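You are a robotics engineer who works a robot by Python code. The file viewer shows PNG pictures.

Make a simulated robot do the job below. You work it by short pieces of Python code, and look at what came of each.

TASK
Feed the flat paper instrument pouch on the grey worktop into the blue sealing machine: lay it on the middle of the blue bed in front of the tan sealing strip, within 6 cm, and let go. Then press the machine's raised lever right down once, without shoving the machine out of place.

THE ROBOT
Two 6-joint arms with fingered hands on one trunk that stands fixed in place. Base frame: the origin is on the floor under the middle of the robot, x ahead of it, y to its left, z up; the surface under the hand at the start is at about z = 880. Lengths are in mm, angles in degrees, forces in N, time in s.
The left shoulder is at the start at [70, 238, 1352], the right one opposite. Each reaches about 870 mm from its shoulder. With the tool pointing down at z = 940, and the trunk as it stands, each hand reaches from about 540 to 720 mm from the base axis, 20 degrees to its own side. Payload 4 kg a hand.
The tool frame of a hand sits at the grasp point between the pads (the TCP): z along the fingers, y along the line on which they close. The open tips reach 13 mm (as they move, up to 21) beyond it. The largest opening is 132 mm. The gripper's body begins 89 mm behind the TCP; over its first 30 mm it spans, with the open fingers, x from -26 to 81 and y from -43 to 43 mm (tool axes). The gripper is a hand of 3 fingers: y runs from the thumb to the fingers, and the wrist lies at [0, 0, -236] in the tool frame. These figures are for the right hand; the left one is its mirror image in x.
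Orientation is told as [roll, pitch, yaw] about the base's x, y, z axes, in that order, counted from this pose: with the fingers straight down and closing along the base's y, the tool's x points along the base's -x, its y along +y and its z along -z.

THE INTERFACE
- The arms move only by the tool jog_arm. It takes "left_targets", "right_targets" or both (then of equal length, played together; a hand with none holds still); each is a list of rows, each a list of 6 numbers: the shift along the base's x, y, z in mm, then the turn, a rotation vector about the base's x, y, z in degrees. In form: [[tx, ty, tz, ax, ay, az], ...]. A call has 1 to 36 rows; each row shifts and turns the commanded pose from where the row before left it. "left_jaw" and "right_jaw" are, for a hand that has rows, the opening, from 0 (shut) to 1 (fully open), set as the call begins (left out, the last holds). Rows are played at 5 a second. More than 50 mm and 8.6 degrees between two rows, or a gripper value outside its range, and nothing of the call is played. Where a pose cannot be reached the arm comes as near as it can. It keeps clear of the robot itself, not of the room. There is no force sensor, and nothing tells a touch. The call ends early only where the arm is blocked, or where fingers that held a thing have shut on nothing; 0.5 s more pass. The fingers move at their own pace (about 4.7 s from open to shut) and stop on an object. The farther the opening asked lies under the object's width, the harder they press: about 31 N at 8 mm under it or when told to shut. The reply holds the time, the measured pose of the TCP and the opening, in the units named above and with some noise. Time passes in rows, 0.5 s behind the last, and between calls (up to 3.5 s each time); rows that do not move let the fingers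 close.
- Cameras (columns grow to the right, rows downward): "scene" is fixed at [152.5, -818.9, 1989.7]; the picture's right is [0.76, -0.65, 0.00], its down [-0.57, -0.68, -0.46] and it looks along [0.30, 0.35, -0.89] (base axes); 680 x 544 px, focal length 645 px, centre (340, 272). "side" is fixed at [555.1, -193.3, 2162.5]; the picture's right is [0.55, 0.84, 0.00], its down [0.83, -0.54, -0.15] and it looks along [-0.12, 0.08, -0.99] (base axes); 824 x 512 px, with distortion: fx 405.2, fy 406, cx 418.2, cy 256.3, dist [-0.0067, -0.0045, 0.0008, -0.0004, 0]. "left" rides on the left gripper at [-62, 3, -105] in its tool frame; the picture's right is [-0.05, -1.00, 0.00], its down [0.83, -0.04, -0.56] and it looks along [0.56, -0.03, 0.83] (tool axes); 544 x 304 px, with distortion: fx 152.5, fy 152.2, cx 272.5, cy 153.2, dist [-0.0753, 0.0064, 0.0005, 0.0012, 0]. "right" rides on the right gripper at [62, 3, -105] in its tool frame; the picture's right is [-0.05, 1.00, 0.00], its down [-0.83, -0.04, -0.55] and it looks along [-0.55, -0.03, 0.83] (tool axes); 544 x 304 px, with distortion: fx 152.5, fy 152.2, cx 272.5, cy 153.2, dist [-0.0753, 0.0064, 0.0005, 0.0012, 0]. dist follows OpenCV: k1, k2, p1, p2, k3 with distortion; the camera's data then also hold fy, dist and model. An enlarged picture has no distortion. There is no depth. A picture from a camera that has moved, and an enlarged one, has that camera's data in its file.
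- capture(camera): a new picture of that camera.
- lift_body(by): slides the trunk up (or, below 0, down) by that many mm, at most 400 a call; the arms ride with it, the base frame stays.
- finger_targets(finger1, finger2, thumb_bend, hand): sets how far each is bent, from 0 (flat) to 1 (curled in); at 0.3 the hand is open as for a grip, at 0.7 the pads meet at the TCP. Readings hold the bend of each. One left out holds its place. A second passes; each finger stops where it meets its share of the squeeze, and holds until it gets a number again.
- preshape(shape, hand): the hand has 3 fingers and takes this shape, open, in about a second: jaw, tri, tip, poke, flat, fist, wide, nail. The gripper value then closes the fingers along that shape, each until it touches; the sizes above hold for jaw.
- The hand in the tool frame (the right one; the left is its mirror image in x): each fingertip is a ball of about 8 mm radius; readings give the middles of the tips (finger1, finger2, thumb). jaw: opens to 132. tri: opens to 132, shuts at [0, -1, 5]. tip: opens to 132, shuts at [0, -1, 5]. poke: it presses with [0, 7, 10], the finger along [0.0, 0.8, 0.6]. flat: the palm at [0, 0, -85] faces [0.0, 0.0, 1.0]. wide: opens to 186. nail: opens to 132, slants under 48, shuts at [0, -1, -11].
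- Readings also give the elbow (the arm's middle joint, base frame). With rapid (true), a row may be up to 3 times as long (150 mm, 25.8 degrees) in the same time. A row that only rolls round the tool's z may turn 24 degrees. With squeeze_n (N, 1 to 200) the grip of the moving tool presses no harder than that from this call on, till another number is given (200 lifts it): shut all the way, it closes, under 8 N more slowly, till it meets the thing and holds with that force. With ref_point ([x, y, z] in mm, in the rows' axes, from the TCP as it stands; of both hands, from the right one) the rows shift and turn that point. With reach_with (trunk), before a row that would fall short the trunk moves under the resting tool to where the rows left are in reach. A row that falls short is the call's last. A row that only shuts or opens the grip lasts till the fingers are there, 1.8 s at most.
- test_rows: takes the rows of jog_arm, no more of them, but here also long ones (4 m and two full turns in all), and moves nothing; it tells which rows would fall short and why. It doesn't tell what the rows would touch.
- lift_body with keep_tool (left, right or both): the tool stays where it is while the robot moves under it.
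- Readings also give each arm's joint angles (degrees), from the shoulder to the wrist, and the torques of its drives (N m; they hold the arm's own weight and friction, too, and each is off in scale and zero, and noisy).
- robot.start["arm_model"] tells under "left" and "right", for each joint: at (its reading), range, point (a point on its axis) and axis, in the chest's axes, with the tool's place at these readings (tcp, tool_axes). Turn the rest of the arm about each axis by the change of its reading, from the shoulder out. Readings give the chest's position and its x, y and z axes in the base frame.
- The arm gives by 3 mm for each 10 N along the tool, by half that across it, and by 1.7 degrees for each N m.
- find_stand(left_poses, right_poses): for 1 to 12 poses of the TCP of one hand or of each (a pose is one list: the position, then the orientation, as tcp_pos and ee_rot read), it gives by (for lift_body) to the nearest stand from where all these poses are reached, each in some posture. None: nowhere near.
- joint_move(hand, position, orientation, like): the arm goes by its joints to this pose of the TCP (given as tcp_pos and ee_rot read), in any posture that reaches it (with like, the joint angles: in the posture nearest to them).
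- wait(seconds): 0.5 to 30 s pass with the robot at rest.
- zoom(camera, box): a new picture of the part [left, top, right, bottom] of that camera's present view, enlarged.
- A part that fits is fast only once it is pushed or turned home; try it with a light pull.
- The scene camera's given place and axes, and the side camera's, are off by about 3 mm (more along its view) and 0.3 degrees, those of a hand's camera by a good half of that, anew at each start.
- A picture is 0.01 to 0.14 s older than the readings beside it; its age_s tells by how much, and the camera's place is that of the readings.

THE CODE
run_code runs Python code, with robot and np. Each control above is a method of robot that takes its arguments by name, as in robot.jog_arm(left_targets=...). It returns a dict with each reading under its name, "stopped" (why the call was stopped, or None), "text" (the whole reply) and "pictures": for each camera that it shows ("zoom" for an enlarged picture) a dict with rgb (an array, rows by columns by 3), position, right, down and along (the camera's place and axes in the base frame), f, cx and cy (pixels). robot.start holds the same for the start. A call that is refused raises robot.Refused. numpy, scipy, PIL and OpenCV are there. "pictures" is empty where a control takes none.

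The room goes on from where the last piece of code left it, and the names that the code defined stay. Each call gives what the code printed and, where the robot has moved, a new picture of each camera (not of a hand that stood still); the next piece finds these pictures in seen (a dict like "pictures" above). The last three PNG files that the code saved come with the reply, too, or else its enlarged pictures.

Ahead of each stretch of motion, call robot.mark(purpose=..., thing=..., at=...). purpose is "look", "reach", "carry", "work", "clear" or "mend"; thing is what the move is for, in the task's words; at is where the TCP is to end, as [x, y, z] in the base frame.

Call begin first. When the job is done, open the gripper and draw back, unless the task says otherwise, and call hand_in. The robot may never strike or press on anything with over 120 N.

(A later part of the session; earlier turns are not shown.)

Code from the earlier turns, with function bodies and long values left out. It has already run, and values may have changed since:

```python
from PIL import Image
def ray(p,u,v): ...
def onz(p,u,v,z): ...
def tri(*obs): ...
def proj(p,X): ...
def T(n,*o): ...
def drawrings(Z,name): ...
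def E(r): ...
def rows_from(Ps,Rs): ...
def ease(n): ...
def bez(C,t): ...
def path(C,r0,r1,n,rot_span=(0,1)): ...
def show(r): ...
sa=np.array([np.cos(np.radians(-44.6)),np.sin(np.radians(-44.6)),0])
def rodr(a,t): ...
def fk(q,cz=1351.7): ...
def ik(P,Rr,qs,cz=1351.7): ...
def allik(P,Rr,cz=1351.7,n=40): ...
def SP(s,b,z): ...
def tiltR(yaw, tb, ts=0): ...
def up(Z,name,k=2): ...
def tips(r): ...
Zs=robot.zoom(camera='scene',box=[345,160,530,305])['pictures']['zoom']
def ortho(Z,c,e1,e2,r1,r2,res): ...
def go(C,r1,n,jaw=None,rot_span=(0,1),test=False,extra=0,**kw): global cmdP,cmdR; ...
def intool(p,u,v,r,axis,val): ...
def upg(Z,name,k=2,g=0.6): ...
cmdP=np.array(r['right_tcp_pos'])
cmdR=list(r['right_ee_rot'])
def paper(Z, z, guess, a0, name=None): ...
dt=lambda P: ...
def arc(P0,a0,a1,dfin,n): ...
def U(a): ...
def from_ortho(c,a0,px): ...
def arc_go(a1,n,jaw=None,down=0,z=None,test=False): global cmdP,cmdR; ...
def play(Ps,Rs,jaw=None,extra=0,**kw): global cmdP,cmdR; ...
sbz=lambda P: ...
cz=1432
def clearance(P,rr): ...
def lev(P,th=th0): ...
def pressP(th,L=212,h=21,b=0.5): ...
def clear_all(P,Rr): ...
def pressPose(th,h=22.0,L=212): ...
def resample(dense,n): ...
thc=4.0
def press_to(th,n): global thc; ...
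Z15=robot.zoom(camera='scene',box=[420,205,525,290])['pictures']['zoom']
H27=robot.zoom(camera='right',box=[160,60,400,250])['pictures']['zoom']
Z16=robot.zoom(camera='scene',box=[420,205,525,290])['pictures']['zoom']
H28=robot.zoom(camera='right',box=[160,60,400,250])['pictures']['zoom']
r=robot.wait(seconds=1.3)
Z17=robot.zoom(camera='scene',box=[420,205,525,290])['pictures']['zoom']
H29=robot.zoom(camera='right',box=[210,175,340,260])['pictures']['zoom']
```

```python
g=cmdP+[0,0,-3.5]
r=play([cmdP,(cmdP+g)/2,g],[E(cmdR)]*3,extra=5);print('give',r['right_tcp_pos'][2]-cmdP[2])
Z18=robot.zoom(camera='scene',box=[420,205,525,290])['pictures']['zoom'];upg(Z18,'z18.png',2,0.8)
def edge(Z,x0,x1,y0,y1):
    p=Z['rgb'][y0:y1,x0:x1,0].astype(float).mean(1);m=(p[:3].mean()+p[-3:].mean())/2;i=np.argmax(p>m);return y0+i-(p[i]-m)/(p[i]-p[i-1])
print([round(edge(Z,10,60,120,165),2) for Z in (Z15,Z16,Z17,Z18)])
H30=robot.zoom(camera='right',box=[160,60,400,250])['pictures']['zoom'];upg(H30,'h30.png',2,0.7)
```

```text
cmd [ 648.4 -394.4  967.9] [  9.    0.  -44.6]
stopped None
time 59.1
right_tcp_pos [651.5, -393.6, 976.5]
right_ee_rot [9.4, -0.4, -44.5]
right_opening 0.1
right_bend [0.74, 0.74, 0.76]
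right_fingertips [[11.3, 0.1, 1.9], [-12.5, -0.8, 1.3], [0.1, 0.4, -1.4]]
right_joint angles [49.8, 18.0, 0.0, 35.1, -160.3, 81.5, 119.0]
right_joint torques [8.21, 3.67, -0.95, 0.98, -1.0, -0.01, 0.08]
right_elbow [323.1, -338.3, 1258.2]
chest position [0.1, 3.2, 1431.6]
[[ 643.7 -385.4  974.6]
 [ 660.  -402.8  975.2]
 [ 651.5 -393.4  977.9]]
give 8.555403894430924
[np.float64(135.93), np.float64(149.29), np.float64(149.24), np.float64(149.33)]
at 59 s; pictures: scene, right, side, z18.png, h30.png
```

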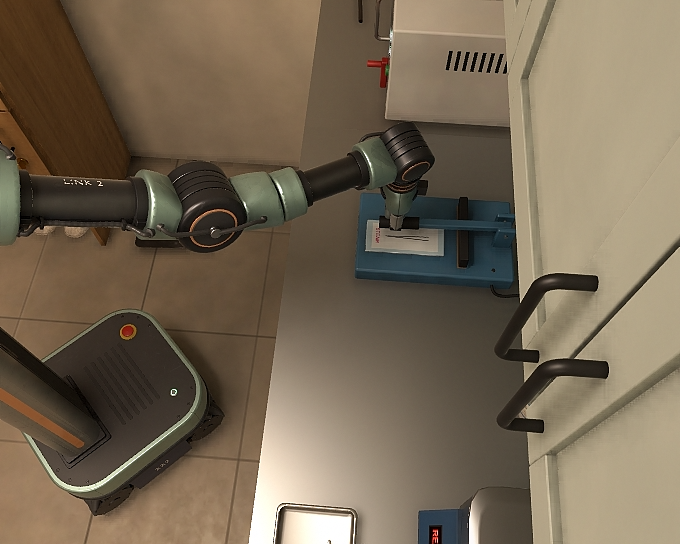

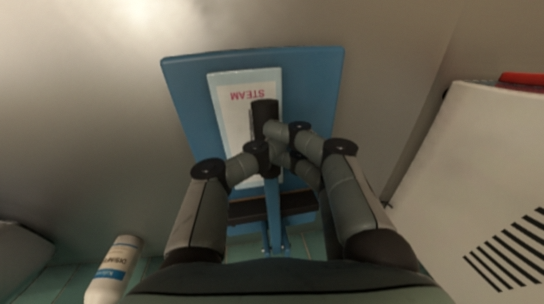

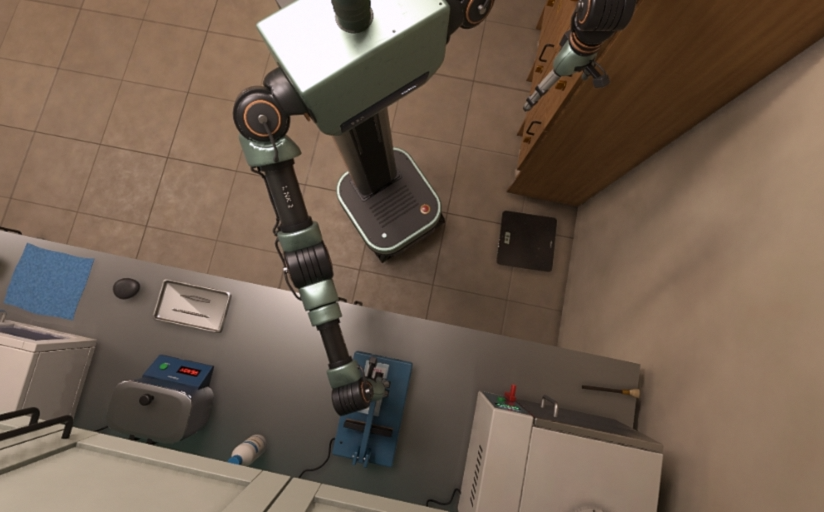

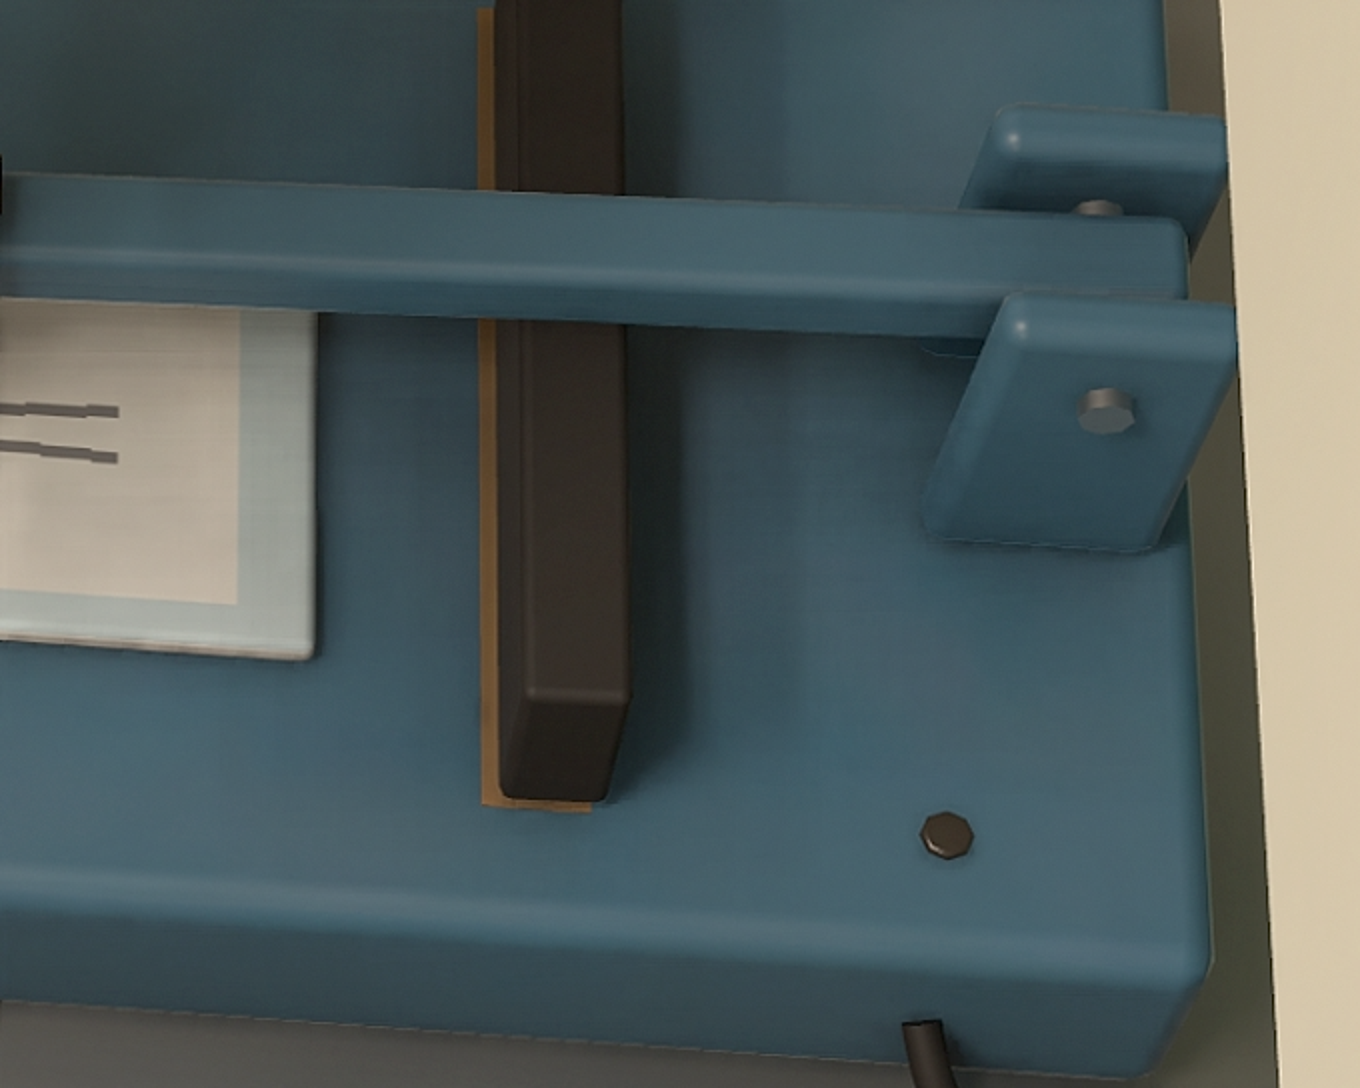

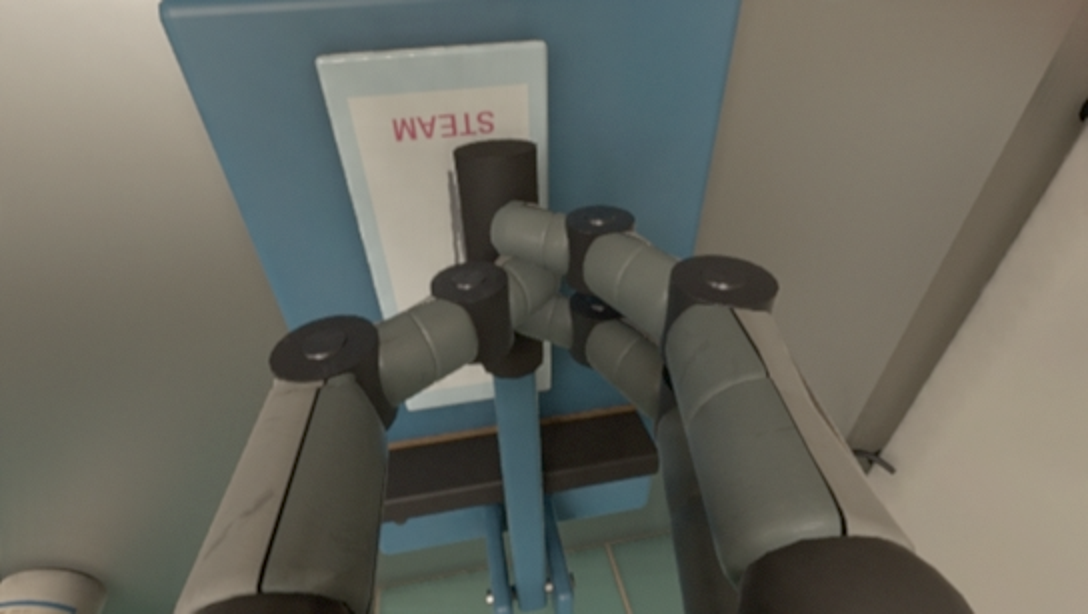

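```python
fin=SP(-30,-50,1140);finR=[15,-14,-44.6]
top=pressPose(36)[0]+np.array([0,0,26])-6*sa
print(ik(fin,E(finR),np.array(r['right_joint angles']),cz))
robot.mark(purpose='clear',thing="sealing machine's lever",at=[float(x) for x in fin])
dense=[(cmdP,E(cmdR))]+[pressPose(t) for t in np.linspace(-5,36,83)]+[(top,E([15,-8,-44.6]))]
Ps,Rs=resample(dense,15);r=play(Ps,Rs)
if r and not r['stopped']:
    Ps,Rs=path([cmdP,SP(95,0,1168),SP(30,-20,1160),fin],cmdR,finR,12)
    print(np.array([clear_all(P,R_).min() for P,R_ in zip(Ps,Rs)]))
    r=play(Ps,Rs,jaw=1.0)
Z19=robot.zoom(camera='scene',box=[345,160,530,305])['pictures']['zoom'];up(Z19,'z19.png')
Image.fromarray(((Z19['rgb'].astype(int)+Zs['rgb'])//2).astype(np.uint8)).save('blend.png')
Z20=robot.zoom(camera='side',box=[310,335,440,480])['pictures']['zoom'];up(Z20,'z20.png',1)
```

```text
(array([  21. ,   32. ,    0. ,  109.5, -145.1,  107. ,  144. ]), np.float64(4.918226476043972e-13))
cmd [ 682.1 -428.4 1142.1] [ 15.   -8.  -44.6]
stopped None
time 62.6
right_tcp_pos [683.6, -430.1, 1140.7]
right_ee_rot [14.8, -7.7, -44.4]
right_opening 0.1
right_bend [0.72, 0.72, 0.73]
right_fingertips [[11.3, 2.7, 5.0], [-12.1, 3.1, 3.0], [-0.4, -4.0, 2.4]]
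right_joint angles [53.2, 24.2, 0.0, 56.3, -155.6, 96.9, 121.5]
right_joint torques [18.48, 2.71, -0.98, 6.22, 0.38, -0.2, 0.03]
right_elbow [323.8, -368.2, 1282.4]
chest position [3.1, 0.0, 1432.3]
[[ 678.7 -419.9 1135.1]
 [ 695.  -436.  1140.2]
 [ 681.9 -433.  1137.4]]
[14.5 15.3 18.9 25.8 32.2 37.3 43.1 53.3 65.1 76.1 85.2 91.3 93.5]
cmd [ 541.5 -361.5 1140. ] [ 15.  -14.  -44.6]
stopped None
time 65.7
right_tcp_pos [540.1, -363.0, 1139.3]
right_ee_rot [15.0, -13.9, -44.8]
right_opening 131.4
right_bend [0.3, 0.3, 0.3]
right_fingertips [[11.5, 74.0, 4.9], [-11.9, 73.9, 4.8], [0.2, -75.8, 3.6]]
right_joint angles [20.7, 32.6, 0.0, 110.1, -144.5, 106.8, 144.7]
right_joint torques [11.17, 4.65, -0.94, 5.13, 0.13, -0.36, 0.01]
right_elbow [192.6, -406.9, 1190.2]
chest position [3.1, 1.3, 1431.9]
[[ 581.  -301.1 1150.5]
 [ 597.  -317.2 1156.2]
 [ 493.  -418.1 1116.8]]
at 66 s; pictures: scene, right, side, z19.png, blend.png, z20.png
```

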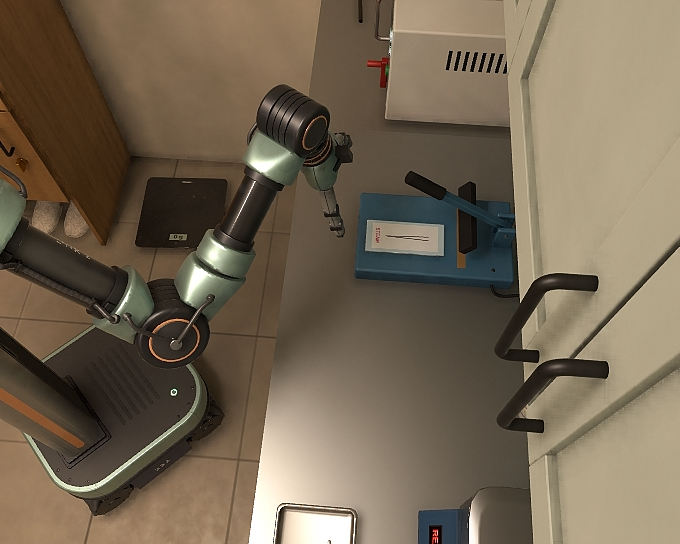

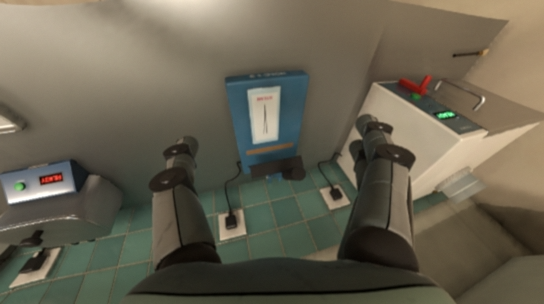

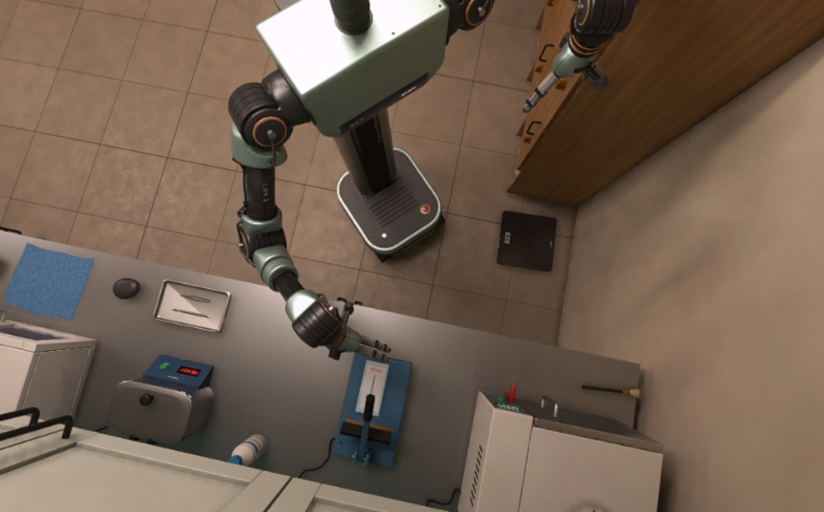

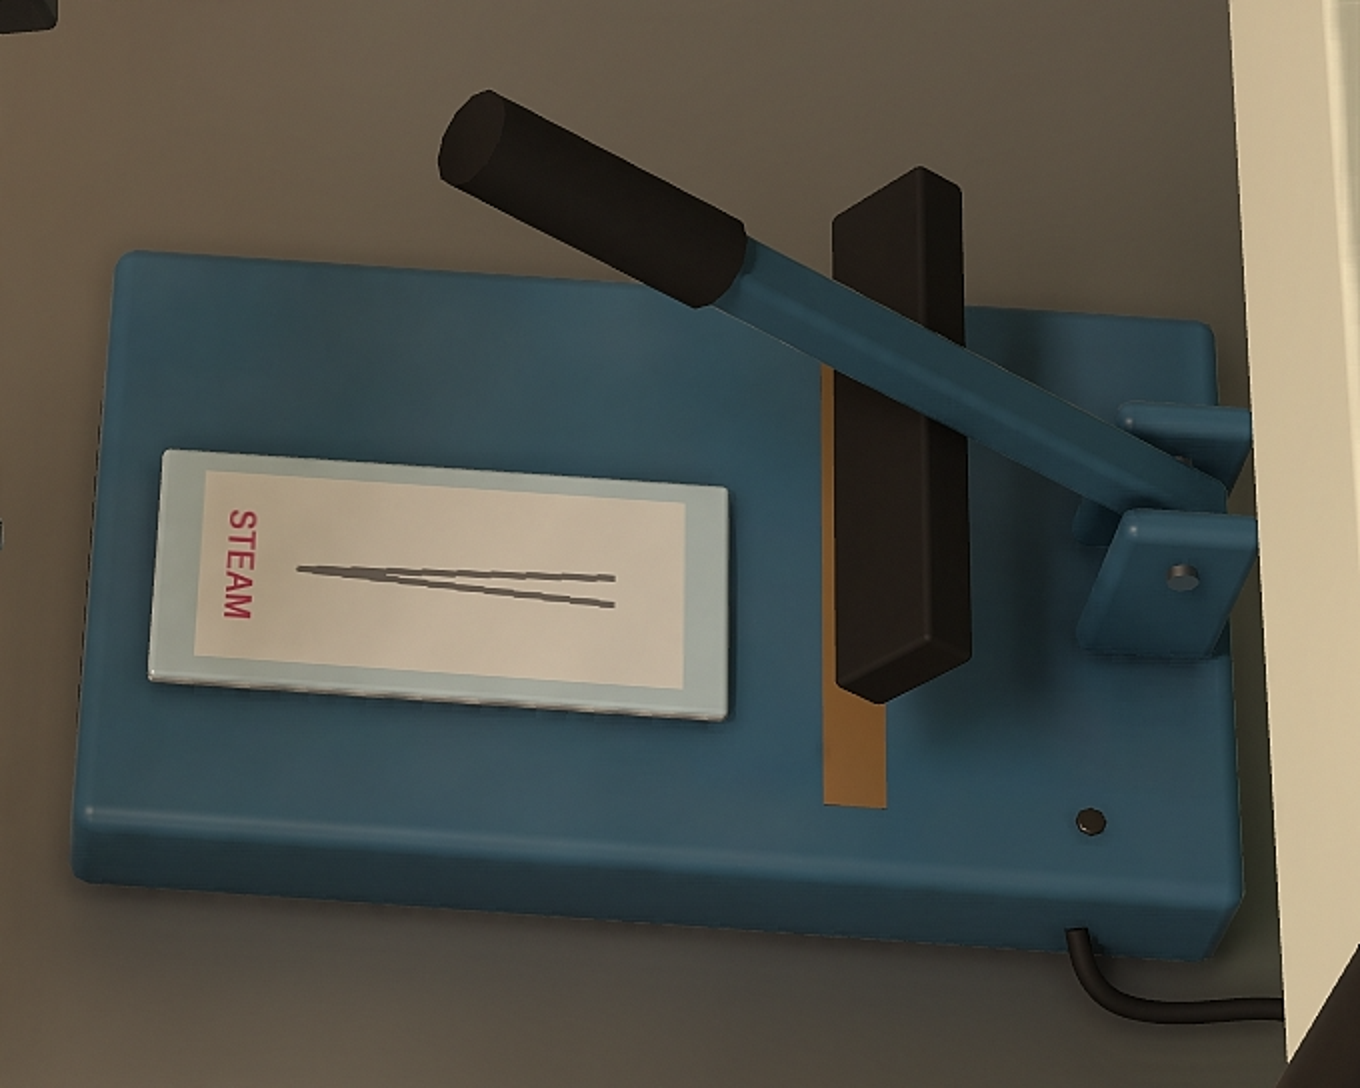

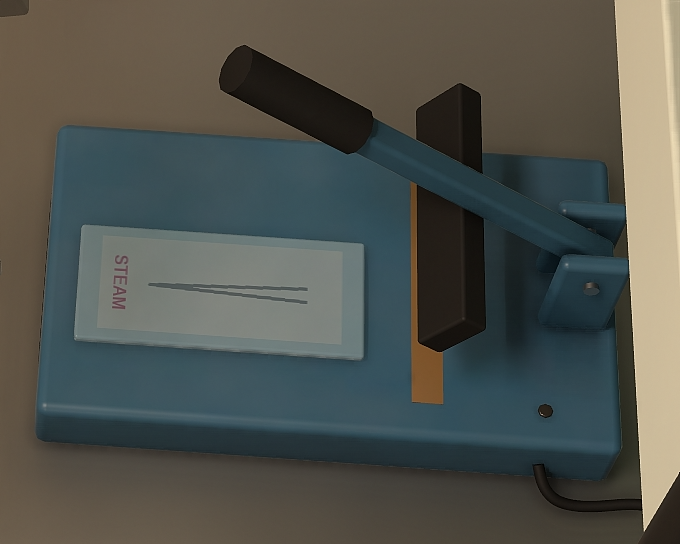

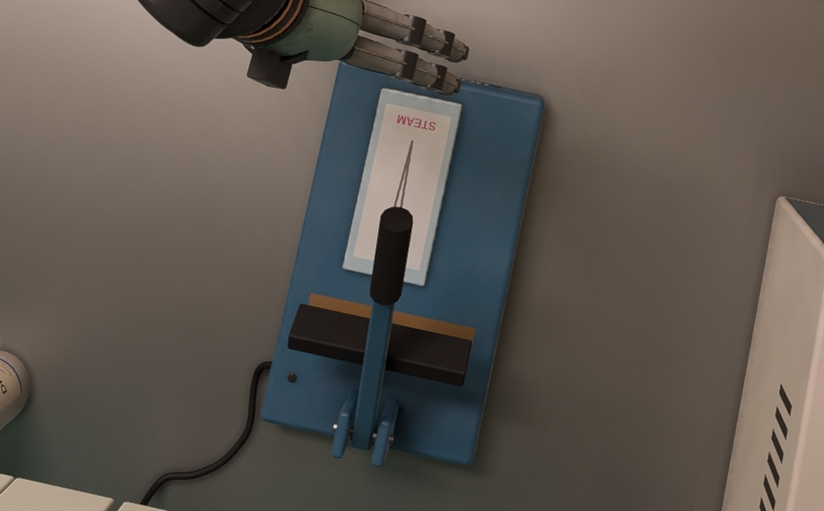

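Request:
hand_in()

```text
Handed in.
```

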